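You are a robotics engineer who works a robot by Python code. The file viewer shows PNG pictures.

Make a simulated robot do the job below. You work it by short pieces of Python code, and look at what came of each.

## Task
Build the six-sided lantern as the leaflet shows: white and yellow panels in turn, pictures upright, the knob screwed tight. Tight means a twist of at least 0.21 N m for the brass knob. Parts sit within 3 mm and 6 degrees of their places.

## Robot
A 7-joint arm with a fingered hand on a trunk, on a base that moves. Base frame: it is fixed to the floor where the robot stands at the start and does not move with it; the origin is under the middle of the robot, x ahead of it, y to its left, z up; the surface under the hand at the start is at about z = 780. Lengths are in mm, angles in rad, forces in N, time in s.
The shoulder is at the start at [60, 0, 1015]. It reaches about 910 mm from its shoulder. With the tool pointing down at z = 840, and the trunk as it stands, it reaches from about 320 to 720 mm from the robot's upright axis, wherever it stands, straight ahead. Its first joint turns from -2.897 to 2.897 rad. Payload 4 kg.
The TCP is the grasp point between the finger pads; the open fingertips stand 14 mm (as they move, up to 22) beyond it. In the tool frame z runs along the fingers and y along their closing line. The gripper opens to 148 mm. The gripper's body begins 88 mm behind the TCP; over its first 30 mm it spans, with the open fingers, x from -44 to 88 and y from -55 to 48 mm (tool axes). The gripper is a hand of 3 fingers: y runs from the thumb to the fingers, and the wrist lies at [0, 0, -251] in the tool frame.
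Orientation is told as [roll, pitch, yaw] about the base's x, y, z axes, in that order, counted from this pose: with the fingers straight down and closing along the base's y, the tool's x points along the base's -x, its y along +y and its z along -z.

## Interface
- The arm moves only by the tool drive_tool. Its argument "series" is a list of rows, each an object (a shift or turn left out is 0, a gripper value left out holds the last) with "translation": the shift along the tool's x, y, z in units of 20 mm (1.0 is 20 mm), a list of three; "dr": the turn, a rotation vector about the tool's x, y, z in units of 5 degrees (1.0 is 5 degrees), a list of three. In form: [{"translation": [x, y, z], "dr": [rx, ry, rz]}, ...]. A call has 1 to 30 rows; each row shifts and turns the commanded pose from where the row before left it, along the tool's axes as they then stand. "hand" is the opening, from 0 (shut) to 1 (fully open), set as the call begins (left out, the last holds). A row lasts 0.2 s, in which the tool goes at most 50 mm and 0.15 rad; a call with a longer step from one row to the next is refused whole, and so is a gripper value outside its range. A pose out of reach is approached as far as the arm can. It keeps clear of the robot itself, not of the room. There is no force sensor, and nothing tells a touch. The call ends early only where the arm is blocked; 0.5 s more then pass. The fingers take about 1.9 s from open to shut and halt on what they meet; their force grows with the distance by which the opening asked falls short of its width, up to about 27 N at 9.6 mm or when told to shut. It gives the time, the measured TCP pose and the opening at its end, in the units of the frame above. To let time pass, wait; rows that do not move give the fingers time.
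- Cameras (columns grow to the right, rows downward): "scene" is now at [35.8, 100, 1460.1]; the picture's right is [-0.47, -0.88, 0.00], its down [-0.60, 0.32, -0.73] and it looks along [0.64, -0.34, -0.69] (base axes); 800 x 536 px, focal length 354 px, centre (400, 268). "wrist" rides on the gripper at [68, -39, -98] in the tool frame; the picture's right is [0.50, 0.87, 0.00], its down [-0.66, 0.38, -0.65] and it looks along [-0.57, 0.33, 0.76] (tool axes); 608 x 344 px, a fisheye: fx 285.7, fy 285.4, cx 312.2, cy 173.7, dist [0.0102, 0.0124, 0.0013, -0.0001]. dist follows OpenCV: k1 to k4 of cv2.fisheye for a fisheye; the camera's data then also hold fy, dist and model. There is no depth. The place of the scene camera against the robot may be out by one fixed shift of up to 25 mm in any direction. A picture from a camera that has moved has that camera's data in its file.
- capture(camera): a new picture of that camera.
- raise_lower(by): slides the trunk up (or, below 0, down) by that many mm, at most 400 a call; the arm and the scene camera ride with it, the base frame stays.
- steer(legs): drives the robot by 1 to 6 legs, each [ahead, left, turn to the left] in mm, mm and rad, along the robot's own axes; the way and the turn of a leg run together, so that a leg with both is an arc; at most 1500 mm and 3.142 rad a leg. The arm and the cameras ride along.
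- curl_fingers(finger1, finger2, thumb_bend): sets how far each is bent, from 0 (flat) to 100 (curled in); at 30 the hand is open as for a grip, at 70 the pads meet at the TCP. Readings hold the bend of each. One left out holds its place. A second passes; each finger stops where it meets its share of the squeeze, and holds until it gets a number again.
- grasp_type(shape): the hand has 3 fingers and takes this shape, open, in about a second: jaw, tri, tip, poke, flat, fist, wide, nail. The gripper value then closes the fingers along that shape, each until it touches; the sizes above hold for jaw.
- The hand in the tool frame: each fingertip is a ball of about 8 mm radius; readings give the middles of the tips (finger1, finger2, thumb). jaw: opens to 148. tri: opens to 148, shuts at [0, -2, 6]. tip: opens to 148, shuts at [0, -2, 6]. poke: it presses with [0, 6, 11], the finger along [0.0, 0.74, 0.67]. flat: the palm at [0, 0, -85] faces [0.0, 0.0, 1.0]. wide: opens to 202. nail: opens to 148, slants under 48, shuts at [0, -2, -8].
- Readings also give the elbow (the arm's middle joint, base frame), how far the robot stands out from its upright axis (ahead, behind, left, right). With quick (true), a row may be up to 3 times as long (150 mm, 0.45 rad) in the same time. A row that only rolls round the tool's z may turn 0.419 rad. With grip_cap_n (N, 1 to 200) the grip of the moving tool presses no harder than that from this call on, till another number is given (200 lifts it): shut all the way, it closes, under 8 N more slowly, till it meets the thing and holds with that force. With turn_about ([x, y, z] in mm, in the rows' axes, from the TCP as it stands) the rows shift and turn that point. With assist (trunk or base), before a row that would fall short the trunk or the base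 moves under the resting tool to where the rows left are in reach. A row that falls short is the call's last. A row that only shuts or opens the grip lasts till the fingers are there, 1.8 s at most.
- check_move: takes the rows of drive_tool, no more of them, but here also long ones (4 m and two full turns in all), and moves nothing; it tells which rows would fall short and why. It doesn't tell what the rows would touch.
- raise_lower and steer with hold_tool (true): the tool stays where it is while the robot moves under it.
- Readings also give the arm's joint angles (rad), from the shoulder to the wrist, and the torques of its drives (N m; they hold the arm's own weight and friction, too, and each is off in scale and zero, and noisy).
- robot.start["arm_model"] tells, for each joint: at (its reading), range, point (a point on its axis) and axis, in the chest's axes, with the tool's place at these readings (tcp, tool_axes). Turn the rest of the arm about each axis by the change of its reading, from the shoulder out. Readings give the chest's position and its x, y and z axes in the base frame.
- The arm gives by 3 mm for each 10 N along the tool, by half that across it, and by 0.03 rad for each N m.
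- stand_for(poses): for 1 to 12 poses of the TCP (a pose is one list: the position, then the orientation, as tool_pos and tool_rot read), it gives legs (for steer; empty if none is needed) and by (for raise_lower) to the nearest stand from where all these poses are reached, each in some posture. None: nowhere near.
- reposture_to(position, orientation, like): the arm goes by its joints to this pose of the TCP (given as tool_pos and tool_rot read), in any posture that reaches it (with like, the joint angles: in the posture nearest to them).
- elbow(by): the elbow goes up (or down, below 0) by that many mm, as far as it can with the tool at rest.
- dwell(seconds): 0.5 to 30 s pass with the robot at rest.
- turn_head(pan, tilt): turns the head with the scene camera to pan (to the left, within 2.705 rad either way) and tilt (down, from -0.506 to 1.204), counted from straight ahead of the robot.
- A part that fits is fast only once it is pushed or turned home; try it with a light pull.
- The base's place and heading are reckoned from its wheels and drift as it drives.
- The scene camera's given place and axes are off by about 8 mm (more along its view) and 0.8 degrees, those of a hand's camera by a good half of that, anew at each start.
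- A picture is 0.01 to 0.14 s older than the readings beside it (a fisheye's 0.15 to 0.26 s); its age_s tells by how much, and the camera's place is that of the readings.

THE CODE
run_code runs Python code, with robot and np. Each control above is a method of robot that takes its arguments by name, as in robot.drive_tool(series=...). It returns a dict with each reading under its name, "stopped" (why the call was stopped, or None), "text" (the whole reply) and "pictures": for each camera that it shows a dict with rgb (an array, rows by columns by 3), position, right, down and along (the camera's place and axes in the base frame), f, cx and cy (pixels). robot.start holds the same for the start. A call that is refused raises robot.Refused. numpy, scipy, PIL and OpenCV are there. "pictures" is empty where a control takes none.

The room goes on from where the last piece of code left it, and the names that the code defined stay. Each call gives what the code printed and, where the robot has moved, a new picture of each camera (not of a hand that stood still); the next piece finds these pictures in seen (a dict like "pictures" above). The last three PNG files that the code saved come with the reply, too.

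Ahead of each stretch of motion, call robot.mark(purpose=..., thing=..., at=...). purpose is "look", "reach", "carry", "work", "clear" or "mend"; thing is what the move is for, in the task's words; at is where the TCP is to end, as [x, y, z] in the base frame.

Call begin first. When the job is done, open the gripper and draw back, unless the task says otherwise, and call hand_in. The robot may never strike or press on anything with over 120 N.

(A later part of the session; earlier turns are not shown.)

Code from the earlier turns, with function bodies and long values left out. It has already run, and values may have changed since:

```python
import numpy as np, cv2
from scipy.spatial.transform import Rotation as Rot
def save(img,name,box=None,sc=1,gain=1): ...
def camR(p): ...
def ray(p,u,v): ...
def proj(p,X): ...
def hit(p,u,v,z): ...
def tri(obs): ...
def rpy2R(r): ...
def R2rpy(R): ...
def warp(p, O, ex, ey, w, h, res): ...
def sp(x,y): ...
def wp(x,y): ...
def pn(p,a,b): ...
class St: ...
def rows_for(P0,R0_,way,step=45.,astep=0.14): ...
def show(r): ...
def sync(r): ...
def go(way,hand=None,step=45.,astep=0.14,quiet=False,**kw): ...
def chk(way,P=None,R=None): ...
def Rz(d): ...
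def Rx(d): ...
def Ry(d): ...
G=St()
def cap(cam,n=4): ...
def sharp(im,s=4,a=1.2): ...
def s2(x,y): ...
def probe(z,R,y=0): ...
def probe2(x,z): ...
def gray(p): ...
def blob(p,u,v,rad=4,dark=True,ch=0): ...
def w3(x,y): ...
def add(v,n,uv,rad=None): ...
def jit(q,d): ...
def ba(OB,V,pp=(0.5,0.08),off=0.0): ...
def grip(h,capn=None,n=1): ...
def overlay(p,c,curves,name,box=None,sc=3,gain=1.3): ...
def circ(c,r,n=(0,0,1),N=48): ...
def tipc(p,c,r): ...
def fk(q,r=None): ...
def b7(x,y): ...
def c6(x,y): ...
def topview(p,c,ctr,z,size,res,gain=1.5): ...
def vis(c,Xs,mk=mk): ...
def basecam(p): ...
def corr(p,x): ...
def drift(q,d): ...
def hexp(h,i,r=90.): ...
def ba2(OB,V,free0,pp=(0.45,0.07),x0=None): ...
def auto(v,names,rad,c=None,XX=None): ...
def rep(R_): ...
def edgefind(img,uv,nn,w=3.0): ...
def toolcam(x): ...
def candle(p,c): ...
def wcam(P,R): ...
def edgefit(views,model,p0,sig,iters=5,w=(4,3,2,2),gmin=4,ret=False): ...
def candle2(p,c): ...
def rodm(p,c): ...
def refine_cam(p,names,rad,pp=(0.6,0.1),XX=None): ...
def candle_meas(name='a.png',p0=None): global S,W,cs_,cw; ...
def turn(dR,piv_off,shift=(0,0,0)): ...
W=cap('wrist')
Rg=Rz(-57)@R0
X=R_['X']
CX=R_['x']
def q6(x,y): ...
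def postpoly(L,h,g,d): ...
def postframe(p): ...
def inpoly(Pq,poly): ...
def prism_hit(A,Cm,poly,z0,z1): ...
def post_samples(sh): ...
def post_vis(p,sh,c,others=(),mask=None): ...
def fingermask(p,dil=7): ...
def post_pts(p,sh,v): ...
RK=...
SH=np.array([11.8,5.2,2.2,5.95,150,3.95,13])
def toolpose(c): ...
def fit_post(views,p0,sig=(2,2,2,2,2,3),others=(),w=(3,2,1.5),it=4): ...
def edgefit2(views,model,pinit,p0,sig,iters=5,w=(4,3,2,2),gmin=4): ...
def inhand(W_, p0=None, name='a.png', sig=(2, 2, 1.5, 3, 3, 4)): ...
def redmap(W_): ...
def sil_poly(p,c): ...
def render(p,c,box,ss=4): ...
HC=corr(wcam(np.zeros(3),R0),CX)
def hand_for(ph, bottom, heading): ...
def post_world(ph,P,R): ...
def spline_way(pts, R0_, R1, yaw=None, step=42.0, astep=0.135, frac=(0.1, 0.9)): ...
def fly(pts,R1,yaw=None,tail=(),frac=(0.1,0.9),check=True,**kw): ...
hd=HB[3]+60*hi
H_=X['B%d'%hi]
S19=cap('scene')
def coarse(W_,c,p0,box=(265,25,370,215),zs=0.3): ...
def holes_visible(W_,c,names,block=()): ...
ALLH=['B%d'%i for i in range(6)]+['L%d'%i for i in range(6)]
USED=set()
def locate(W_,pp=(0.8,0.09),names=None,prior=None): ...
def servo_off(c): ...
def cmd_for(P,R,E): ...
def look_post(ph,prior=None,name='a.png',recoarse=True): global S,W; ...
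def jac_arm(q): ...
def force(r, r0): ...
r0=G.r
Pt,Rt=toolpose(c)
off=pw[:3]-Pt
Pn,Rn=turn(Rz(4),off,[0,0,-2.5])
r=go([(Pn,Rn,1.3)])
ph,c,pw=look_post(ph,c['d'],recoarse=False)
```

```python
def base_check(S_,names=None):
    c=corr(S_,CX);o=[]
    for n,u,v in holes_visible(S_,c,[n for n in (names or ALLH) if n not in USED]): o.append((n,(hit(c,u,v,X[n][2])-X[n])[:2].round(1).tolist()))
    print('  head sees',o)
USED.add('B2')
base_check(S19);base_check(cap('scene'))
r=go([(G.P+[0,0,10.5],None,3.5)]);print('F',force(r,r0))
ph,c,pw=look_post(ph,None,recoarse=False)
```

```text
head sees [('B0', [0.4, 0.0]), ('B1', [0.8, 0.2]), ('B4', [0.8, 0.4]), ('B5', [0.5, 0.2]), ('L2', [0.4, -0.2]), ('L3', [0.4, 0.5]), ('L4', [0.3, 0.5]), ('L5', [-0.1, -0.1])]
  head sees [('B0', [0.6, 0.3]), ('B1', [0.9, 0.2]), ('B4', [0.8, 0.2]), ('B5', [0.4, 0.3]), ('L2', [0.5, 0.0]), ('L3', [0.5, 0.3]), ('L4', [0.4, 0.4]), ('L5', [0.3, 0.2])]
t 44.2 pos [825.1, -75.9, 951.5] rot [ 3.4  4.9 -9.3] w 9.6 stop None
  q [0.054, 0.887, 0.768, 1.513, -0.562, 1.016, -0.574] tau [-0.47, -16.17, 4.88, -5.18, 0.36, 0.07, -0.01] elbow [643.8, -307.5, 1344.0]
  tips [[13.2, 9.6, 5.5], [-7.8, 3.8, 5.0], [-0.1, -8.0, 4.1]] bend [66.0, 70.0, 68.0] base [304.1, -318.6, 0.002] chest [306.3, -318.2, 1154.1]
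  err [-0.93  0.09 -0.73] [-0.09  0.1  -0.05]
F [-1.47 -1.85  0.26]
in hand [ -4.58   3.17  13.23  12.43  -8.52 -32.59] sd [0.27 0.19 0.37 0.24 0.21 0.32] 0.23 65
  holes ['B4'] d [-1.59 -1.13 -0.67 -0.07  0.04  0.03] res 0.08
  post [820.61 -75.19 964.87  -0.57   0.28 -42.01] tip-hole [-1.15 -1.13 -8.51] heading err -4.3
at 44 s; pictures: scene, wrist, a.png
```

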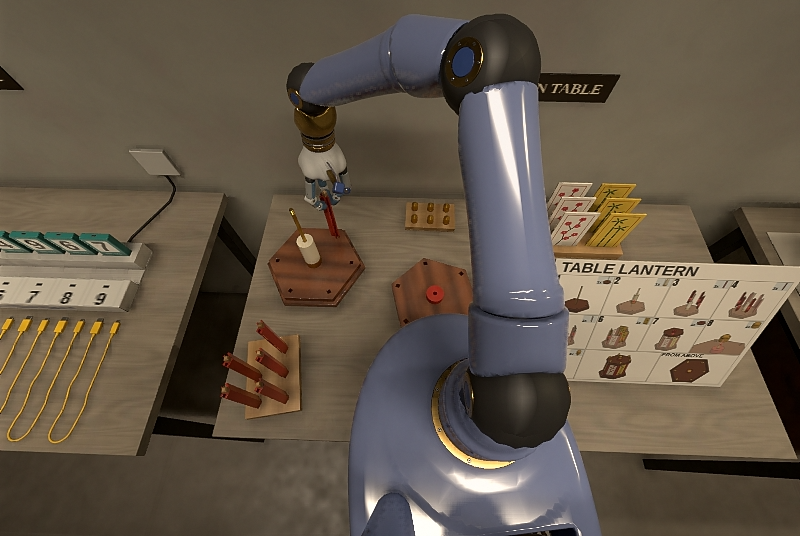

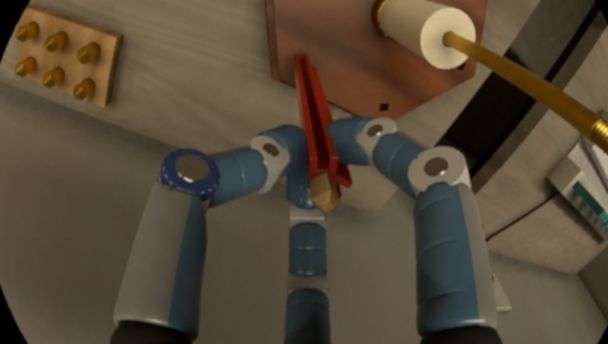

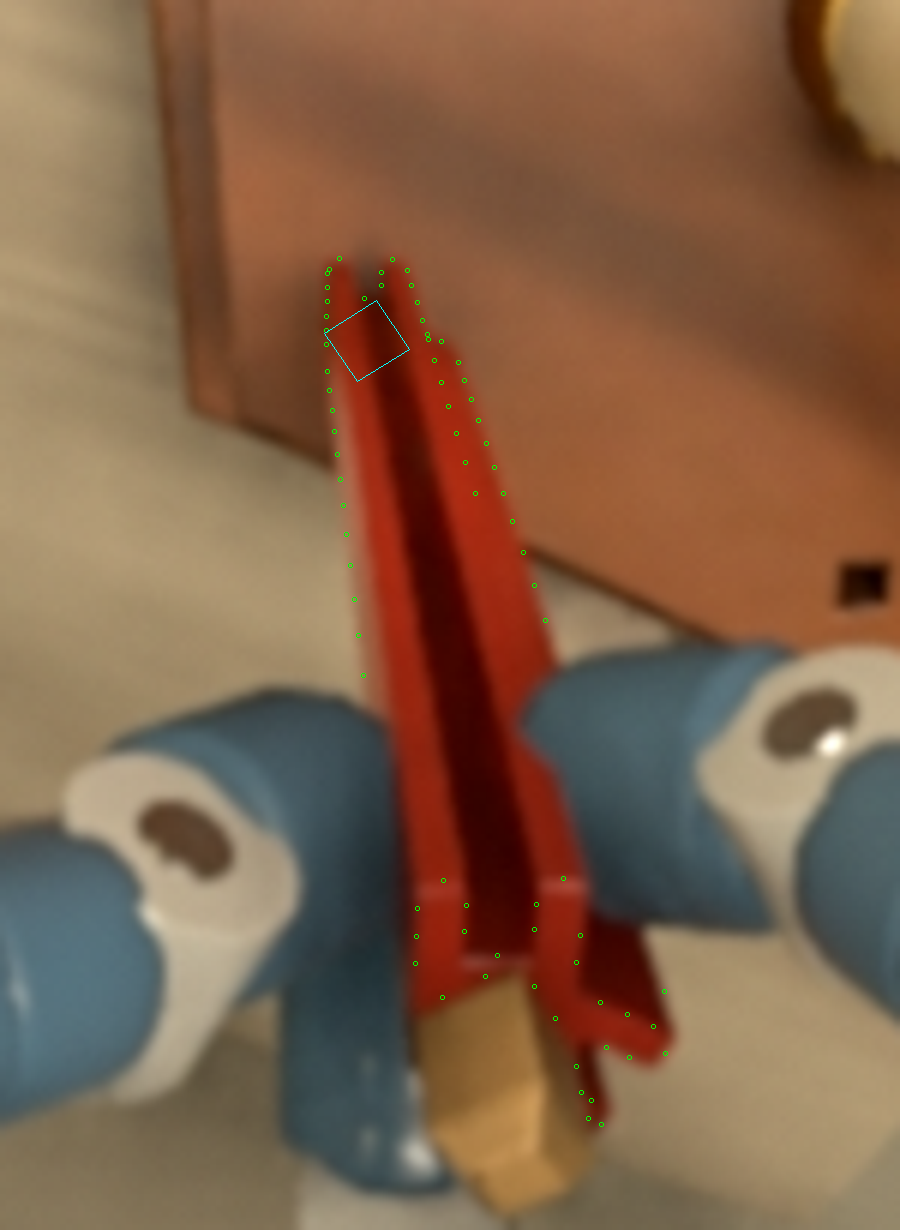

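```python
Pt,Rt=toolpose(c);off=pw[:3]-Pt
Pn,Rn=turn(Rz(4.2),off,[0.3,0.6,0])
r=go([(Pn,Rn),(Pn+[0,0,-6],Rn,3)]);print('F',force(r,r0))
ph,c,pw=look_post(ph,None,recoarse=False)
```

```text
t 45.3 pos [825.7, -74.6, 948.7] rot [ 3.6  4.9 -5. ] w 10.2 stop None
  q [0.058, 0.902, 0.778, 1.506, -0.576, 1.021, -0.641] tau [-0.23, -13.5, 3.56, -3.1, 0.25, 0.04, -0.03] elbow [647.2, -308.2, 1342.0]
  tips [[13.2, 9.6, 5.5], [-7.8, 3.8, 5.0], [-0.1, -8.0, 4.1]] bend [67.0, 70.0, 68.0] base [304.1, -318.6, 0.002] chest [305.9, -318.4, 1154.3]
  err [-0.83  0.57  2.47] [0.12 0.01 0.08]
F [ 0.65 -0.39  5.24]
in hand [ -4.61   3.39  13.62  12.25 -10.1  -33.42] sd [0.26 0.19 0.36 0.23 0.2  0.31] 0.17 67
  holes ['B3', 'B4'] d [-0.31 -1.52  0.48 -0.03  0.    0.05] res 2.93
  post [821.36 -73.89 963.98  -0.57  -0.46 -38.5 ] tip-hole [-0.4  -0.62 -9.4 ] heading err -0.8
at 45 s; pictures: scene, wrist, a.png
```

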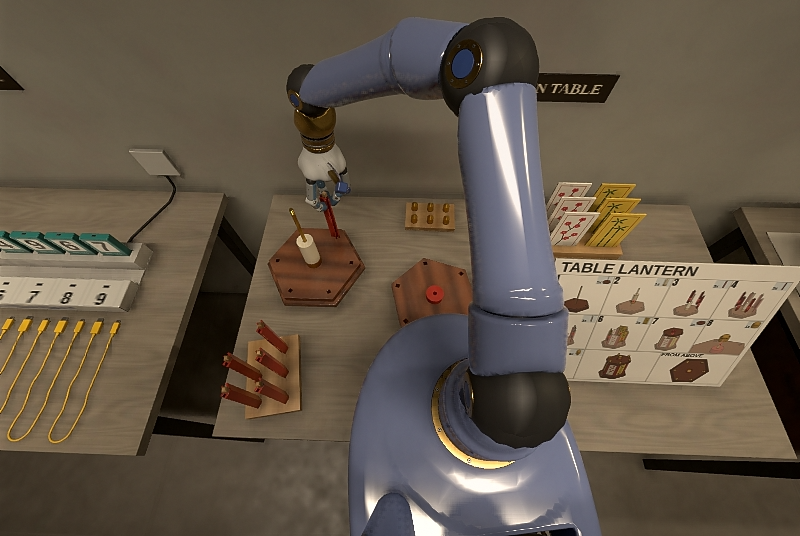

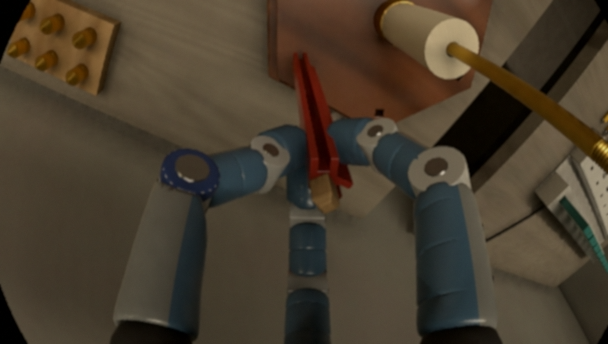

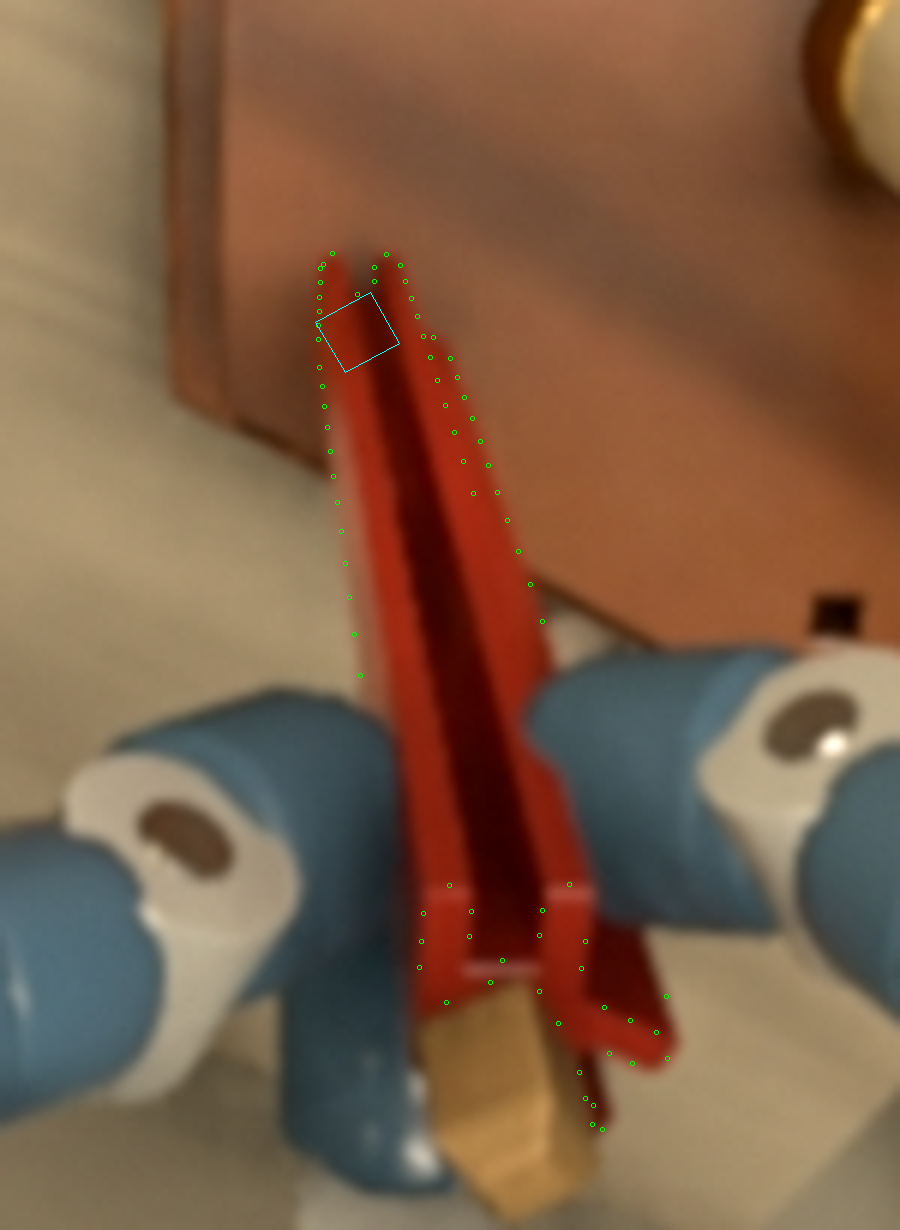

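```python
r=go([(G.P+[0,0,-10],None,3.4)]);print('F',force(r,r0))
ph,c,pw=look_post(ph+[0,0,1.5,0,0,0],None,recoarse=False)
```

```text
t 46.2 pos [826.4, -74.3, 939.6] rot [ 3.8  4.9 -5. ] w 11.3 stop None
  q [0.052, 0.918, 0.768, 1.506, -0.581, 1.007, -0.641] tau [-0.45, -12.38, 2.73, -2.53, 0.03, -0.07, -0.03] elbow [652.2, -303.7, 1337.3]
  tips [[13.2, 9.6, 5.5], [-6.3, 3.2, 4.3], [-0.2, -7.7, 2.3]] bend [66.0, 71.0, 68.0] base [304.2, -318.6, 0.002] chest [306.0, -318.3, 1154.0]
  err [-0.13  0.87  3.37] [0.36 0.05 0.06]
F [ 0.62 -0.37  7.98]
in hand [ -4.35   3.52  15.67  11.97  -9.47 -33.8 ] sd [0.34 0.23 0.46 0.28 0.23 0.38] 0.22 55
  no holes
  post [823.66 -72.21 955.96  -0.87   0.66 -39.  ] tip-hole [  1.57   2.27 -17.42] heading err -1.3
at 46 s; pictures: scene, wrist, a.png
```

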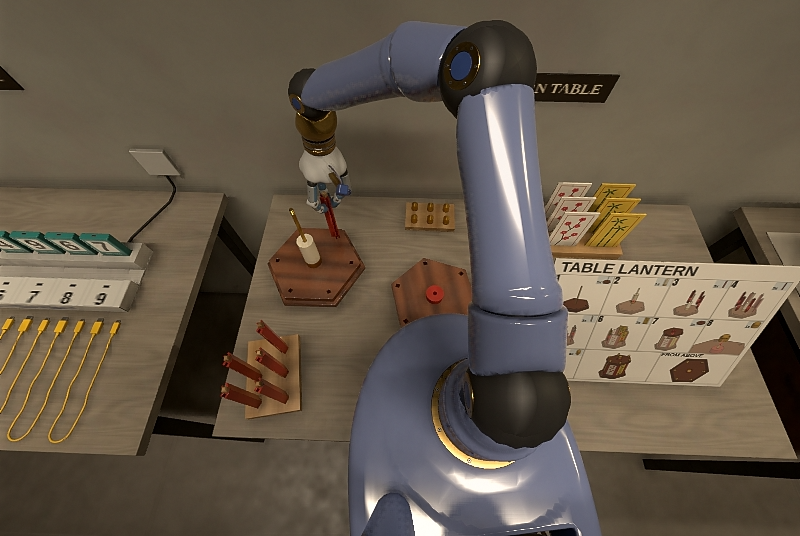

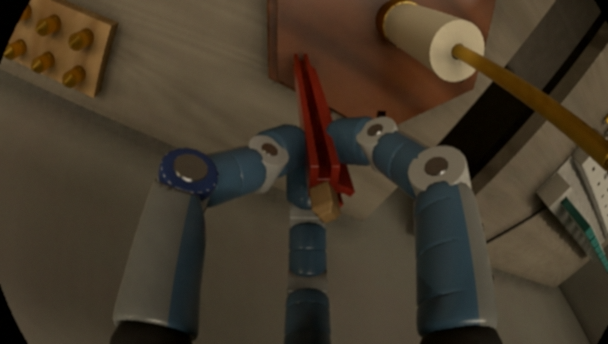

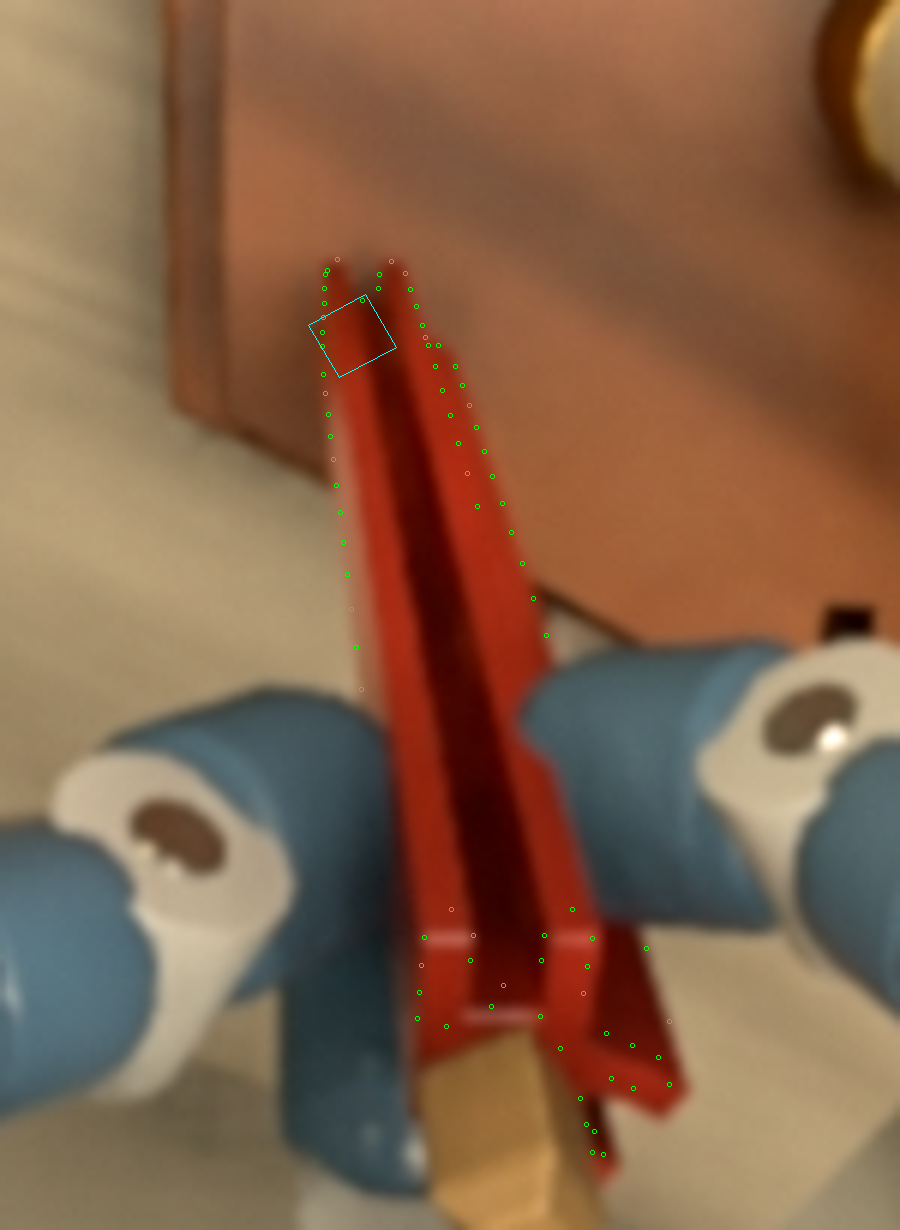

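```python
for z in (17,18.5,20):
    q=ph.copy();q[2]=z;q=inhand(W,q,'b.png',sig=(2,2,2,3,3,4))
ph=q;c=corr(W,CX);print(post_world(ph,*toolpose(c)))
r=go([(G.P+[0,0,8],None,4)]);print('F',force(r,r0))
ph,c,pw=look_post(ph,None,recoarse=False)
```

```text
in hand [ -5.     3.2   18.41  11.89  -9.38 -33.25] sd [0.31 0.22 0.4  0.24 0.21 0.3 ] 0.23 67
in hand [ -5.07   3.16  18.49  11.93  -9.35 -33.27] sd [0.31 0.22 0.4  0.24 0.21 0.3 ] 0.23 67
in hand [ -5.04   3.21  19.66  11.62  -9.47 -32.8 ] sd [0.4  0.28 0.55 0.29 0.26 0.32] 0.21 61
[823.27 -72.75 959.96  -1.22   0.69 -37.98]
t 47.0 pos [827.5, -75.7, 945.3] rot [ 3.8  5.  -5.1] w 11.3 stop None
  q [0.056, 0.908, 0.773, 1.508, -0.576, 1.016, -0.642] tau [-0.12, -15.95, 4.52, -4.51, 0.23, 0.08, -0.02] elbow [646.5, -305.8, 1341.0]
  tips [[13.2, 9.6, 5.5], [-6.3, 3.2, 4.3], [-0.4, -8.3, 4.1]] bend [66.0, 71.0, 68.0] base [304.1, -318.6, 0.002] chest [306.2, -318.2, 1154.1]
  err [ 0.97 -0.53  1.07] [ 0.31  0.17 -0.05]
F [ 0.04 -0.38  0.07]
in hand [ -5.29   3.83  21.33  12.49  -9.63 -33.56] sd [0.27 0.19 0.34 0.24 0.21 0.3 ] 0.24 65
  holes ['B3'] d [-1.03 -1.12 -0.78 -0.06  0.05  0.01] res 0.08
  post [822.83 -74.05 967.32  -0.75   0.05 -38.76] tip-hole [ 0.88 -0.23 -6.06] heading err -1.0
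at 47 s; pictures: scene, wrist, b.png, a.png
```

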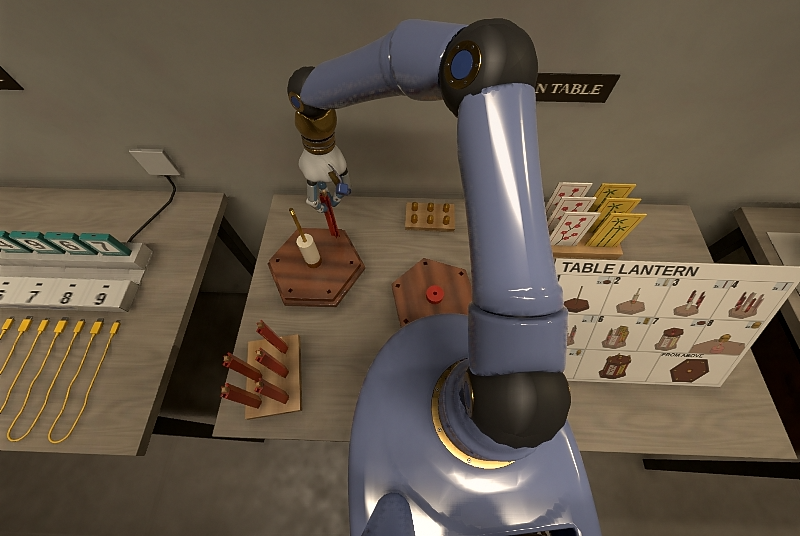

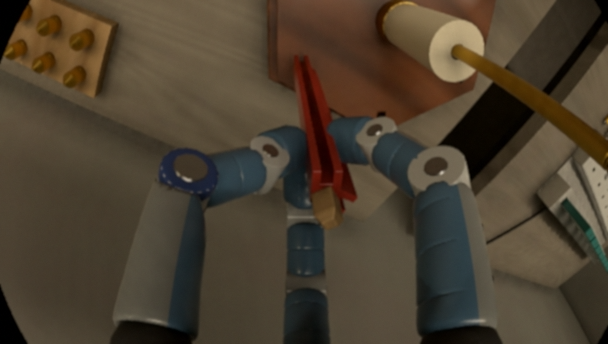

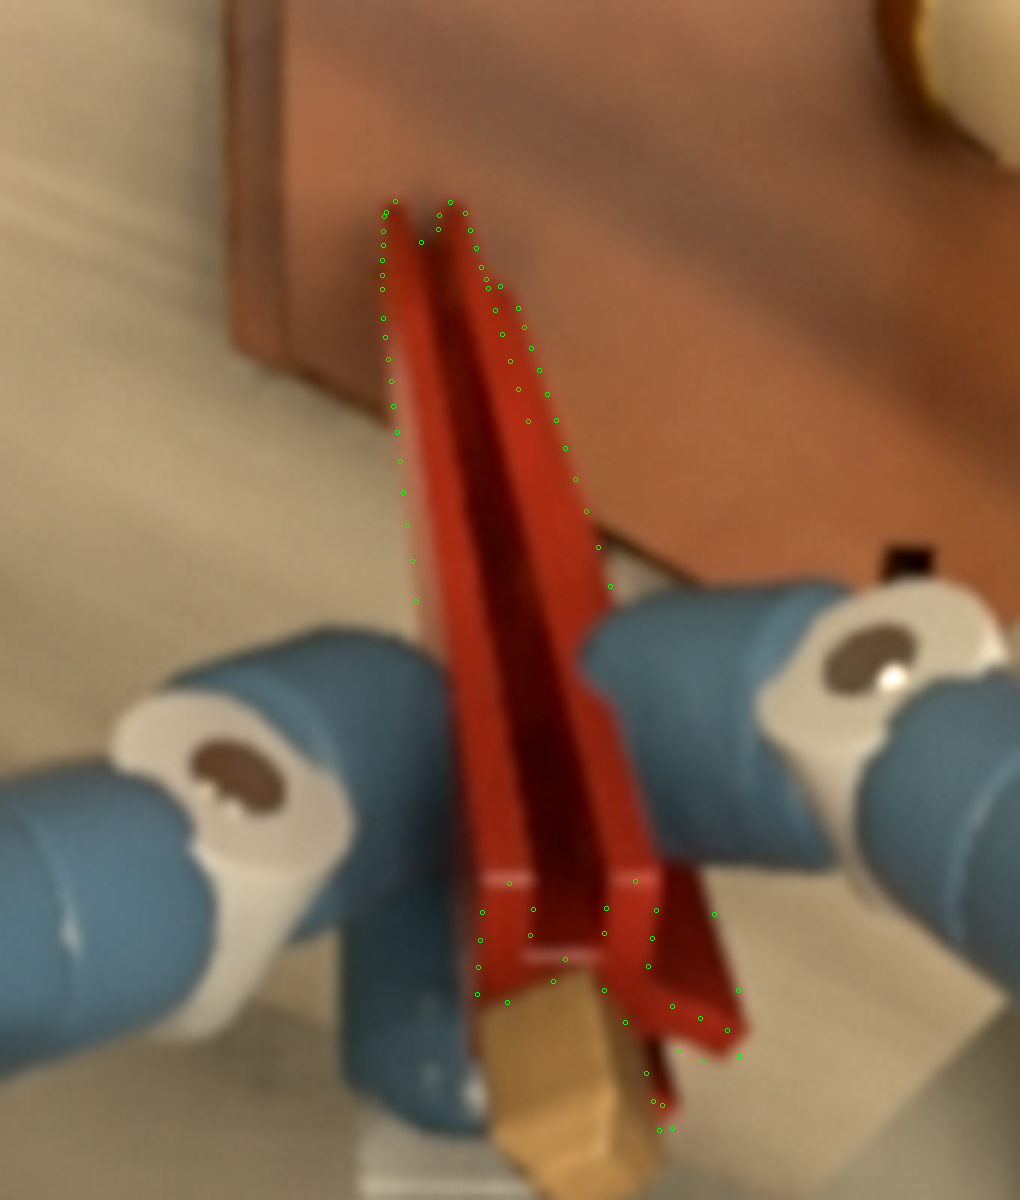

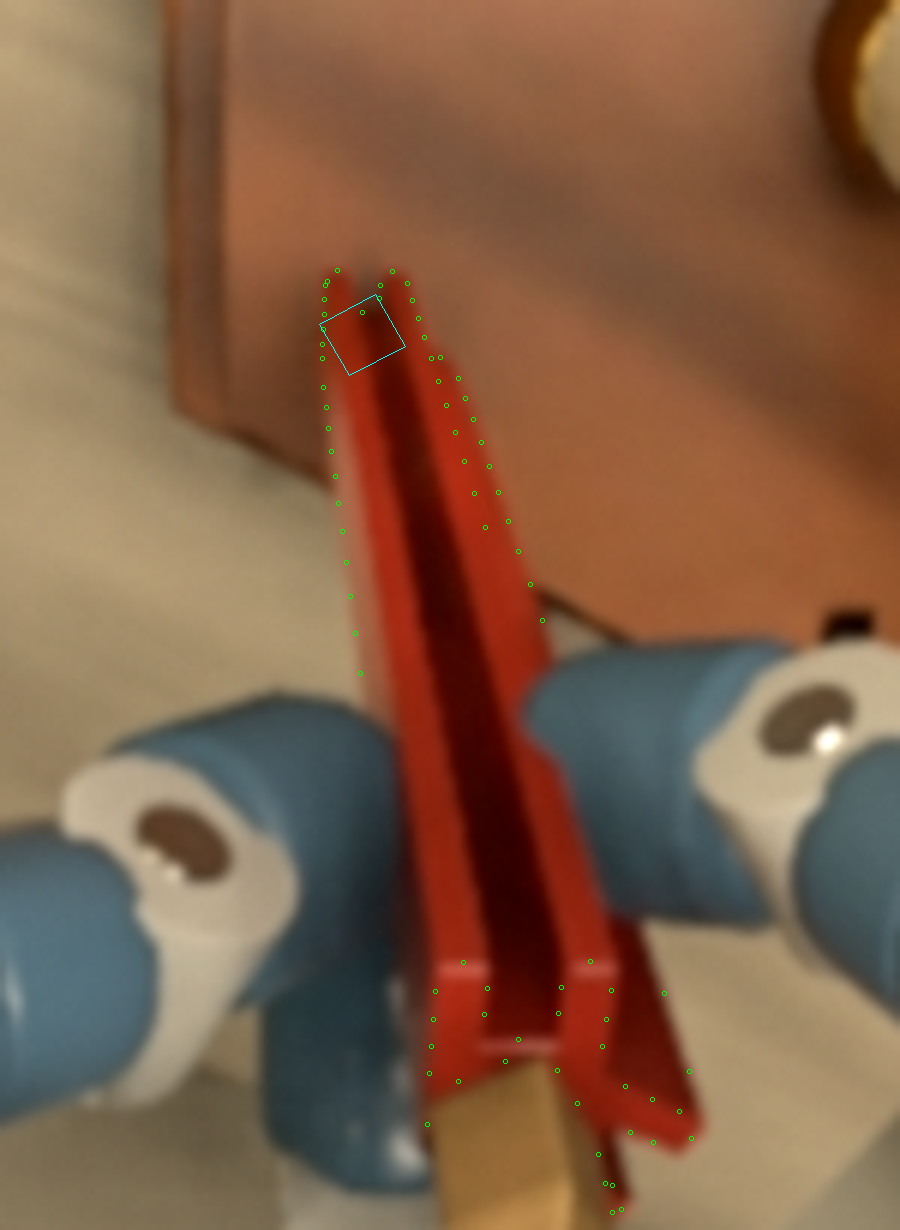

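```python
r=go([(G.P+[-0.6,0.2,-7.5],None,3.8)]);print('F',force(r,r0))
robot.mark(purpose='clear',thing='post 1',at=[822,-74,1050])
r=grip(0.27,None,1)
W20=cap('wrist');W20['stand']=2
c=locate(W20);p,sd,e,n=fit_post([(W20,c)],[*H_[:2],961.5,0,0,hd],(2,2,2,2,2,3));print(p,sd,e,n)
overlay(W20,c,[[a] for a in post_pts(p,SH,c['vis1'])[0]],'a.png',(240,10,390,245),5,1.7)
r=go([(G.P+[-3,1,55],None,25)])
W21=cap('wrist');W21['stand']=2;S21=cap('scene')
c=locate(W21);p,sd,e,n=fit_post([(W21,c)],[*H_[:2],961.5,0,0,hd],(2,2,2,2,2,3));print(p,sd,e,n)
overlay(W21,c,[[a] for a in post_pts(p,SH,c['vis1'])[0]],'b.png',(240,10,390,215),5,1.7)
```

```text
t 47.9 pos [826.0, -76.7, 940.2] rot [ 3.8  4.9 -5.1] w 11.3 stop None
  q [0.054, 0.915, 0.766, 1.513, -0.579, 1.002, -0.639] tau [0.05, -14.0, 3.38, -2.99, 0.1, 0.14, -0.03] elbow [649.4, -307.4, 1338.9]
  tips [[13.2, 9.6, 5.5], [-6.3, 3.2, 4.3], [0.3, -7.9, 3.2]] bend [66.0, 71.0, 68.0] base [304.1, -318.6, 0.002] chest [305.9, -318.4, 1154.3]
  err [ 0.07 -1.73  3.47] [ 0.36  0.05 -0.05]
F [1.56 0.83 3.77]
t 49.3 pos [826.1, -76.3, 938.1] rot [ 3.8  5.  -5.1] w 40.3 stop None
  q [0.052, 0.918, 0.764, 1.511, -0.581, 1.002, -0.639] tau [-0.29, -15.97, 4.39, -4.39, 0.16, 0.01, -0.01] elbow [646.8, -306.1, 1336.7]
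  tips [[25.3, 15.3, 5.5], [-24.4, 13.9, 5.7], [-0.1, -26.7, 5.8]] bend [59.0, 60.0, 59.0] base [304.1, -318.6, 0.002] chest [306.2, -318.2, 1154.2]
  no holes
[820.85 -73.58 963.68   0.98   0.71 -39.32] [0.25 0.19 0.33 0.23 0.18 0.28] 0.22 78
t 50.4 pos [821.4, -76.4, 993.3] rot [ 3.8  5.  -5.1] w 40.6 stop None
  q [0.075, 0.826, 0.81, 1.499, -0.52, 1.096, -0.66] tau [-0.62, -14.98, 3.99, -5.05, 0.17, 0.09, -0.04] elbow [632.4, -311.0, 1363.7]
  tips [[23.4, 14.0, 6.4], [-24.4, 13.9, 5.7], [0.3, -27.7, 5.9]] bend [59.0, 59.0, 59.0] base [304.1, -318.6, 0.002] chest [306.3, -318.2, 1154.1]
  err [-1.53 -2.43  1.57] [ 0.31  0.17 -0.05]
  holes ['B4'] d [-0.61 -0.04 -0.03 -0.    0.03  0.02] res 0.04
[820.61 -74.34 964.63   0.25   0.23 -39.07] [0.32 0.22 0.69 0.27 0.19 0.34] 0.2 82
at 50 s; pictures: scene, wrist, a.png, b.png
```

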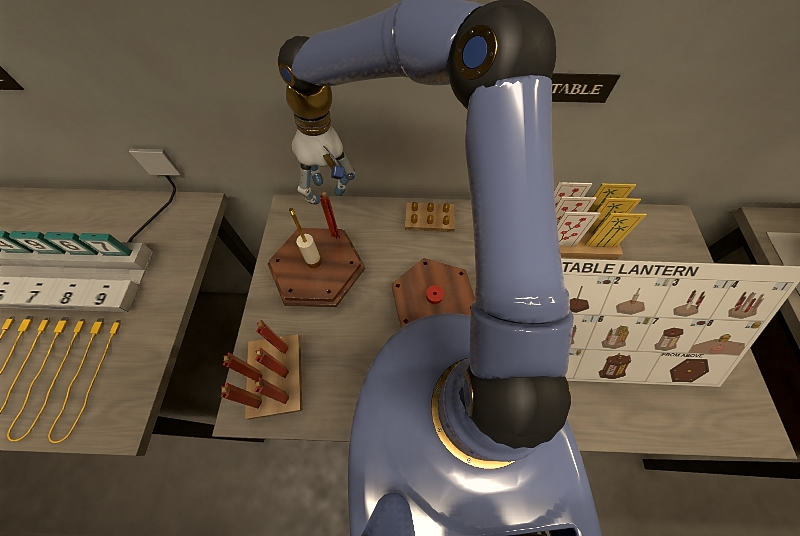

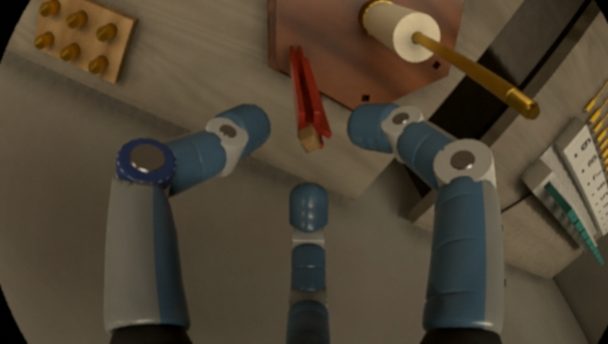

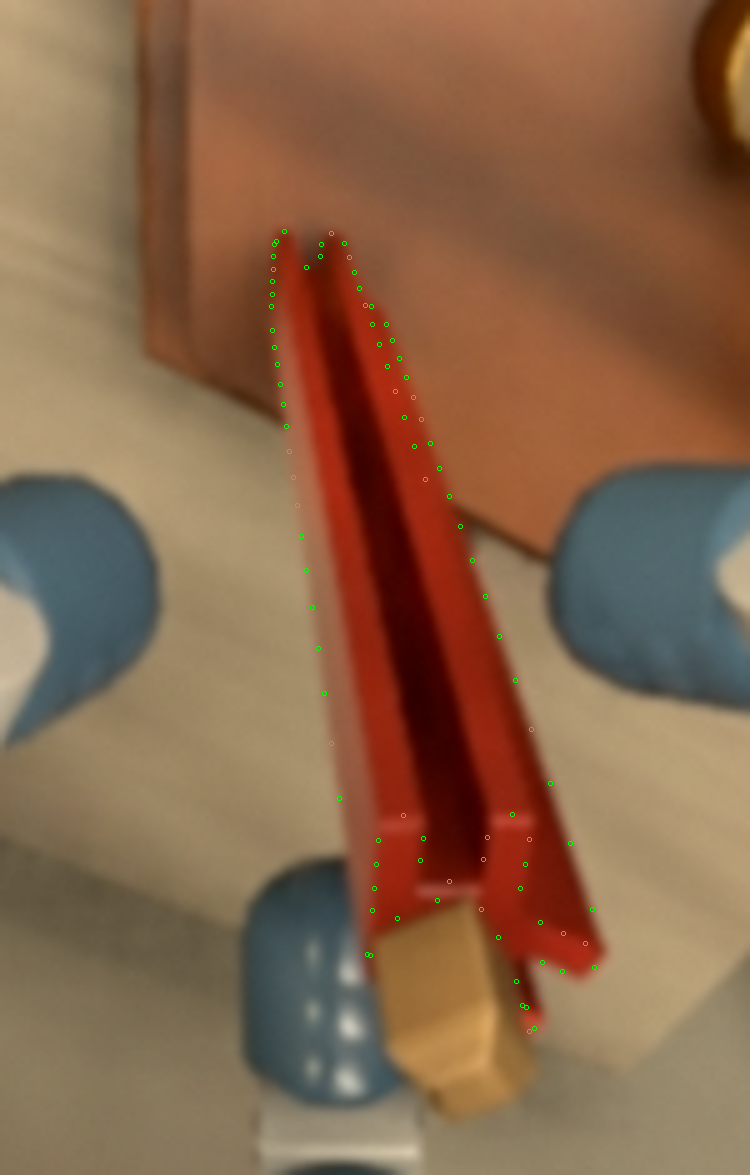

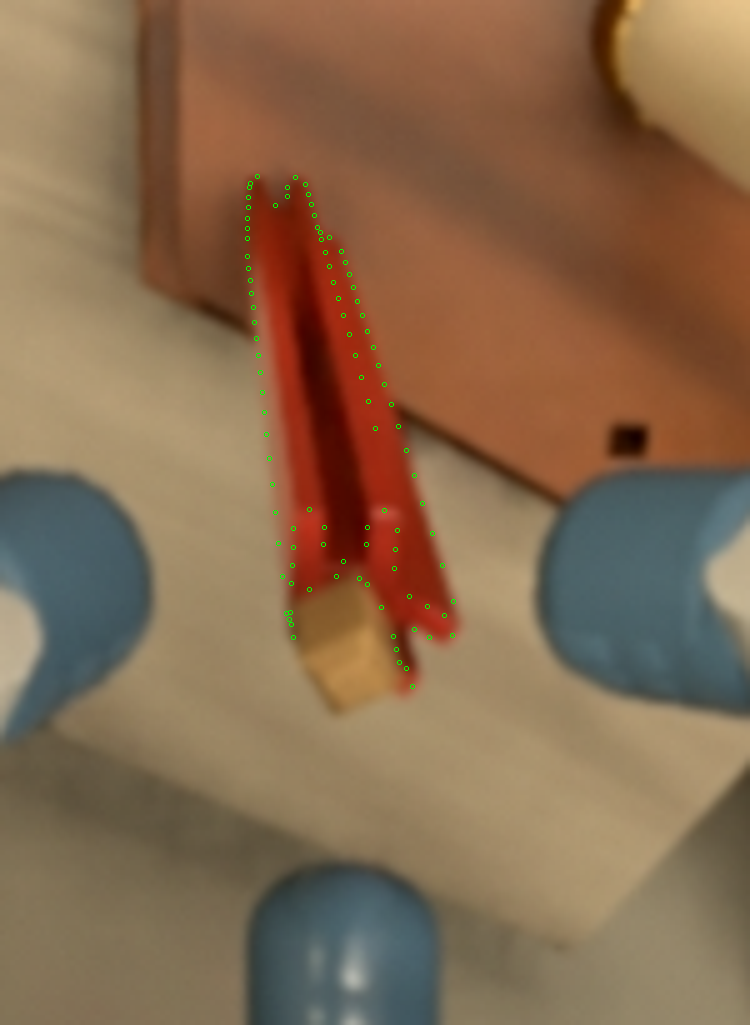

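```python
cs_=locate(S21,pp=(1,0.1));c20=corr(W20,CX);c21=locate(W21)
for vs in ([(W20,c20),(W21,c21)],[(W21,c21),(S21,cs_)],[(W20,c20),(W21,c21),(S21,cs_)]):
    print(fit_post(vs,[*H_[:2],962,0,0,hd],(2,2,3,2,2,3)))
p,sd,e,n=fit_post([(S21,cs_)],[*H_[:2],962,0,0,hd],(.3,.3,4,.3,.3,1));print('head only',p,sd,e,n)
for i in (3,5,1): print('rack',fit_post([(S21,cs_)],RK[i],(.3,.3,4,.3,.3,1),[RK[j] for j in (1,2,3,4,5) if j!=i]))
v=post_vis(p,SH,cs_)
a=overlay(S21,cs_,[[a] for a in post_pts([*H_[:2],961.4,0,0,hd],SH,v)[0]],None,(315,188,345,243),20,1.5)
b=overlay(S21,cs_,[],None,(315,188,345,243),20,1.5)
save(np.hstack([np.array(a),np.array(b)]),'a.png')
```

```text
holes ['B0', 'B1', 'B4', 'B5', 'L2', 'L3', 'L4', 'L5'] d [-0.15 -0.06  0.04 -0.01  0.03  0.01] res 0.3
  holes ['B4'] d [-0.61 -0.04 -0.03 -0.    0.03  0.02] res 0.04
(array([820.7 , -73.85, 964.01,   0.66,   0.4 , -38.98]), array([0.16, 0.12, 0.24, 0.17, 0.14, 0.23]), 0.34, 151)
(array([821.7 , -73.55, 962.24,  -0.38,  -0.17, -39.09]), array([0.24, 0.17, 0.49, 0.22, 0.17, 0.35]), 0.23, 148)
(array([820.92, -73.67, 963.6 ,   0.43,   0.25, -39.1 ]), array([0.15, 0.11, 0.22, 0.17, 0.13, 0.23]), 0.29, 215)
head only [821.07 -73.37 961.75   0.01   0.06 -38.97] [0.29 0.17 0.69 0.27 0.24 0.82] 0.2 61
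rack (array([547.02,  44.05, 948.2 ,  -0.3 ,   0.16, -85.91]), array([0.23, 0.23, 0.79, 0.24, 0.22, 0.75]), 0.24, 80)
rack (array([491.99,  95.74, 949.29,  -0.01,  -0.06, -87.8 ]), array([0.18, 0.26, 0.7 , 0.23, 0.24, 0.65]), 0.19, 87)
rack (array([443.35,  38.61, 947.66,   0.  ,  -0.22, -86.98]), array([0.18, 0.26, 0.92, 0.22, 0.22, 0.64]), 0.15, 74)
at 50 s; pictures: a.png
```

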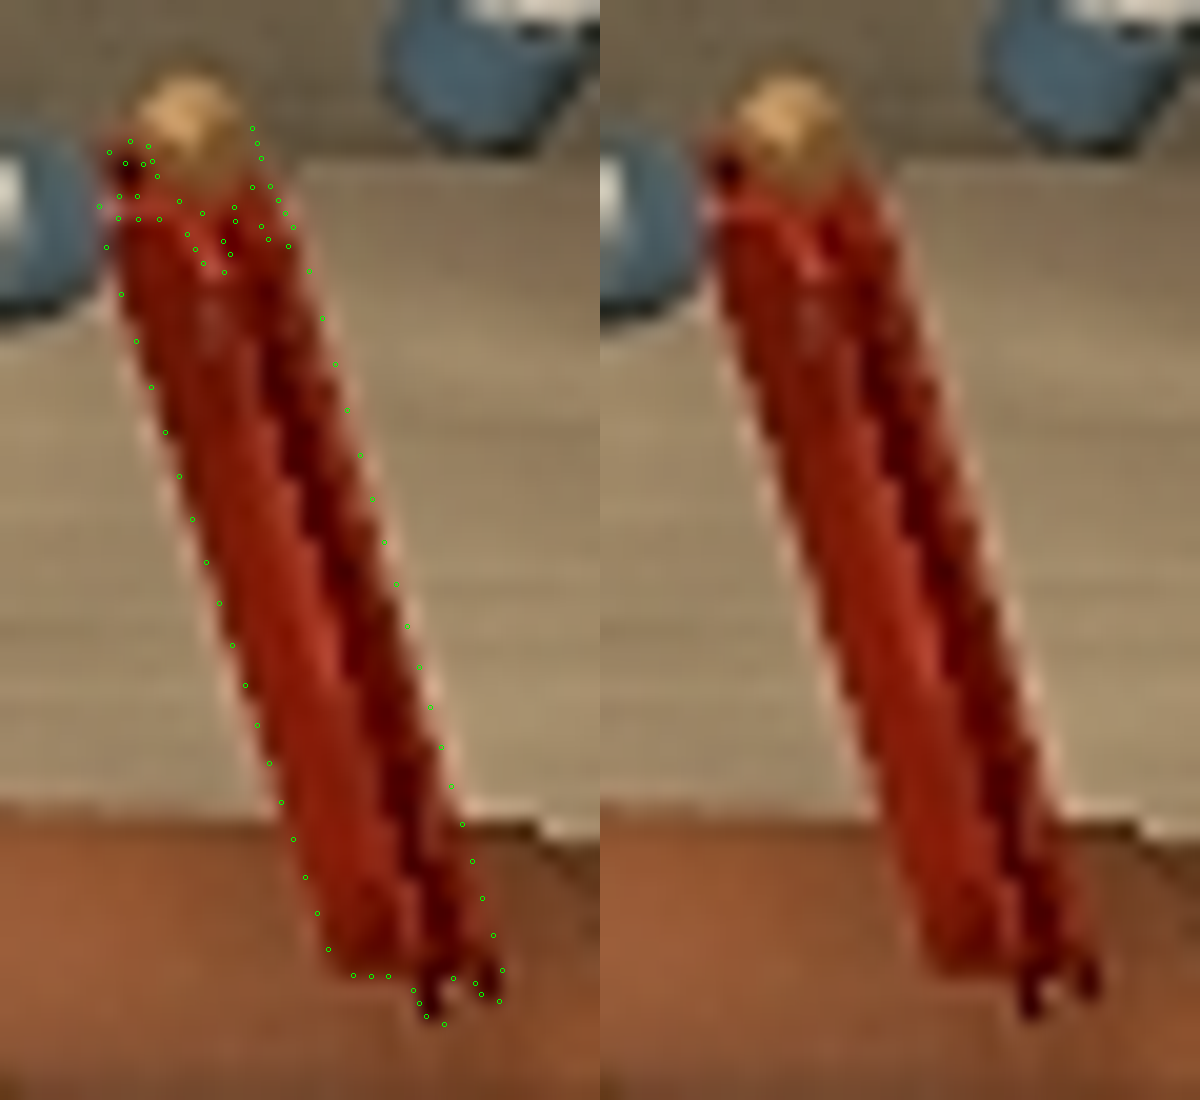

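```python
SH=np.array([11.95,5.27,2.2,6.0,150,4.0,13])
PL={2:[*X['B2'][:2],961.6,0,0,-39]}
def at_post(i,others):
    global W
    W=cap('wrist');W['stand']=2
    c=corr(W,CX);p,sd,e,n=fit_post([(W,c)],RK[i],(2,2,0.7,.3,.3,1),[RK[j] for j in others])
    P_,R_t=toolpose(c);off=p[:3]-P_;print('  post - hand',off,'heading',p[5],e,n)
    overlay(W,c,[[a] for a in post_pts(p,SH,c['vis1'])[0]],'b.png',(200,20,420,240),4,1.6);return off
robot.mark(purpose='reach',thing='post 2',at=[492,96,939])
T_=np.array([RK[5][0]-0.3,RK[5][1]+0.7,939])
r=fly([(815,-74,1032),(775,-55,1058),(690,-10,1058),(540,75,1015),T_+[0,0,50]],Rg,tail=[(T_,Rg,17)])
off=at_post(5,[4,2,3,1])
```

```text
t 53.6 pos [491.7, 94.8, 938.9] rot [ -0.2  -0.1 -57. ] w 40.6 stop None
  q [-0.791, 0.63, 0.607, 1.939, -0.524, 0.737, 1.131] tau [0.13, -13.15, 2.88, -4.05, 0.07, -0.11, -0.04] elbow [506.7, -144.6, 1407.6]
  tips [[23.4, 14.0, 6.4], [-24.4, 13.9, 5.7], [0.3, -27.7, 5.9]] bend [59.0, 59.0, 59.0] base [304.1, -318.6, 0.002] chest [306.0, -318.2, 1154.5]
  err [ 0.01 -1.63 -0.1 ] [-0.14  0.11 -0.01]
  post - hand [0.42 0.24 9.36] heading -87.58838620720105 0.17 77
at 54 s; pictures: scene, wrist, b.png
```

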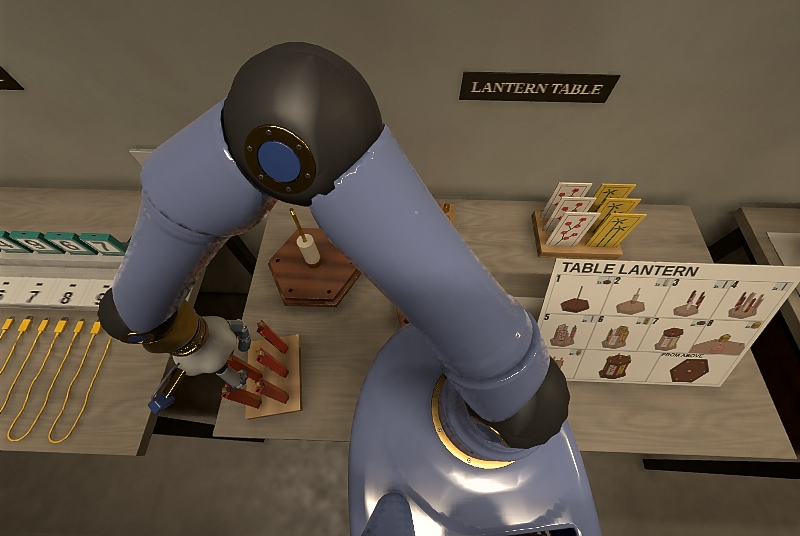

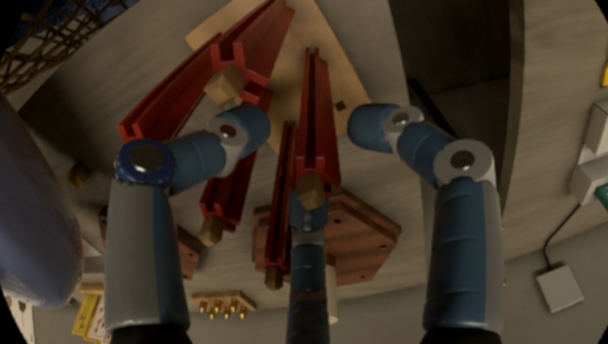

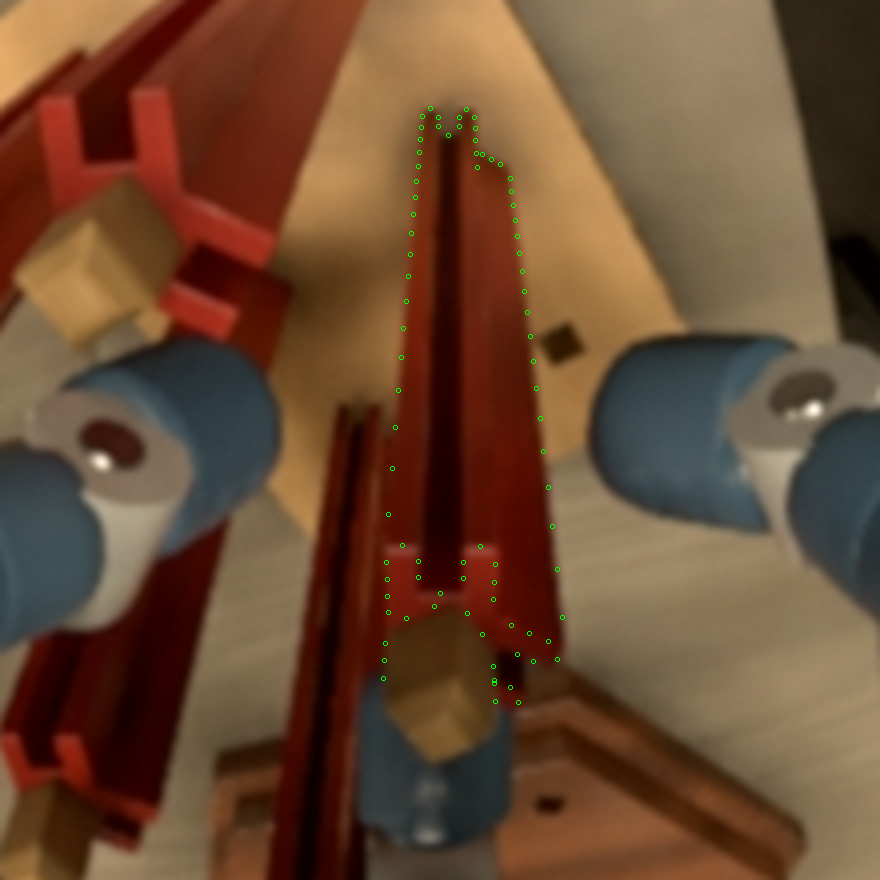

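```python
r=grip(10/148,14)
robot.mark(purpose='carry',thing='post 2',at=[834,15,951])
r=go([(G.P+[0,0,30],None,10)])
W=cap('wrist');p1=coarse(W,HC,np.array([-0.5,0.5,10,0,0,-30.]));print(p1);ph=inhand(W,p1,sig=(2,2,0.6,3,3,4))
```

```text
t 55.1 pos [491.8, 95.1, 939.1] rot [ -0.1   0.1 -57. ] w 15.5 stop None
  q [-0.789, 0.63, 0.607, 1.939, -0.524, 0.737, 1.131] tau [-0.24, -12.97, 2.55, -4.17, 0.05, -0.01, -0.01] elbow [505.2, -144.5, 1410.4]
  tips [[12.1, 7.0, 3.7], [-10.1, 3.9, 3.9], [0.4, -12.1, 4.0]] bend [68.0, 70.0, 66.0] base [304.1, -318.6, 0.002] chest [306.1, -318.1, 1154.5]
t 56.1 pos [491.1, 96.2, 969.7] rot [  0.    0.1 -57. ] w 15.9 stop None
  q [-0.761, 0.571, 0.648, 1.923, -0.469, 0.805, 1.091] tau [-0.25, -12.0, 2.5, -4.97, 0.13, 0.07, -0.02] elbow [500.4, -157.6, 1421.1]
  tips [[12.1, 7.0, 3.7], [-9.6, 4.7, 2.7], [0.2, -11.2, 4.3]] bend [68.0, 70.0, 66.0] base [304.1, -318.6, 0.002] chest [306.1, -318.0, 1154.5]
  err [-0.59 -0.23  0.7 ] [0.05 0.03 0.05]
[  0.94   0.99   9.93   8.1    3.7  -29.73]
in hand [ -0.29   0.58  10.36   4.29   1.06 -30.31] sd [0.3  0.19 0.4  0.74 0.48 0.4 ] 0.24 61
at 56 s; pictures: scene, wrist, a.png
```

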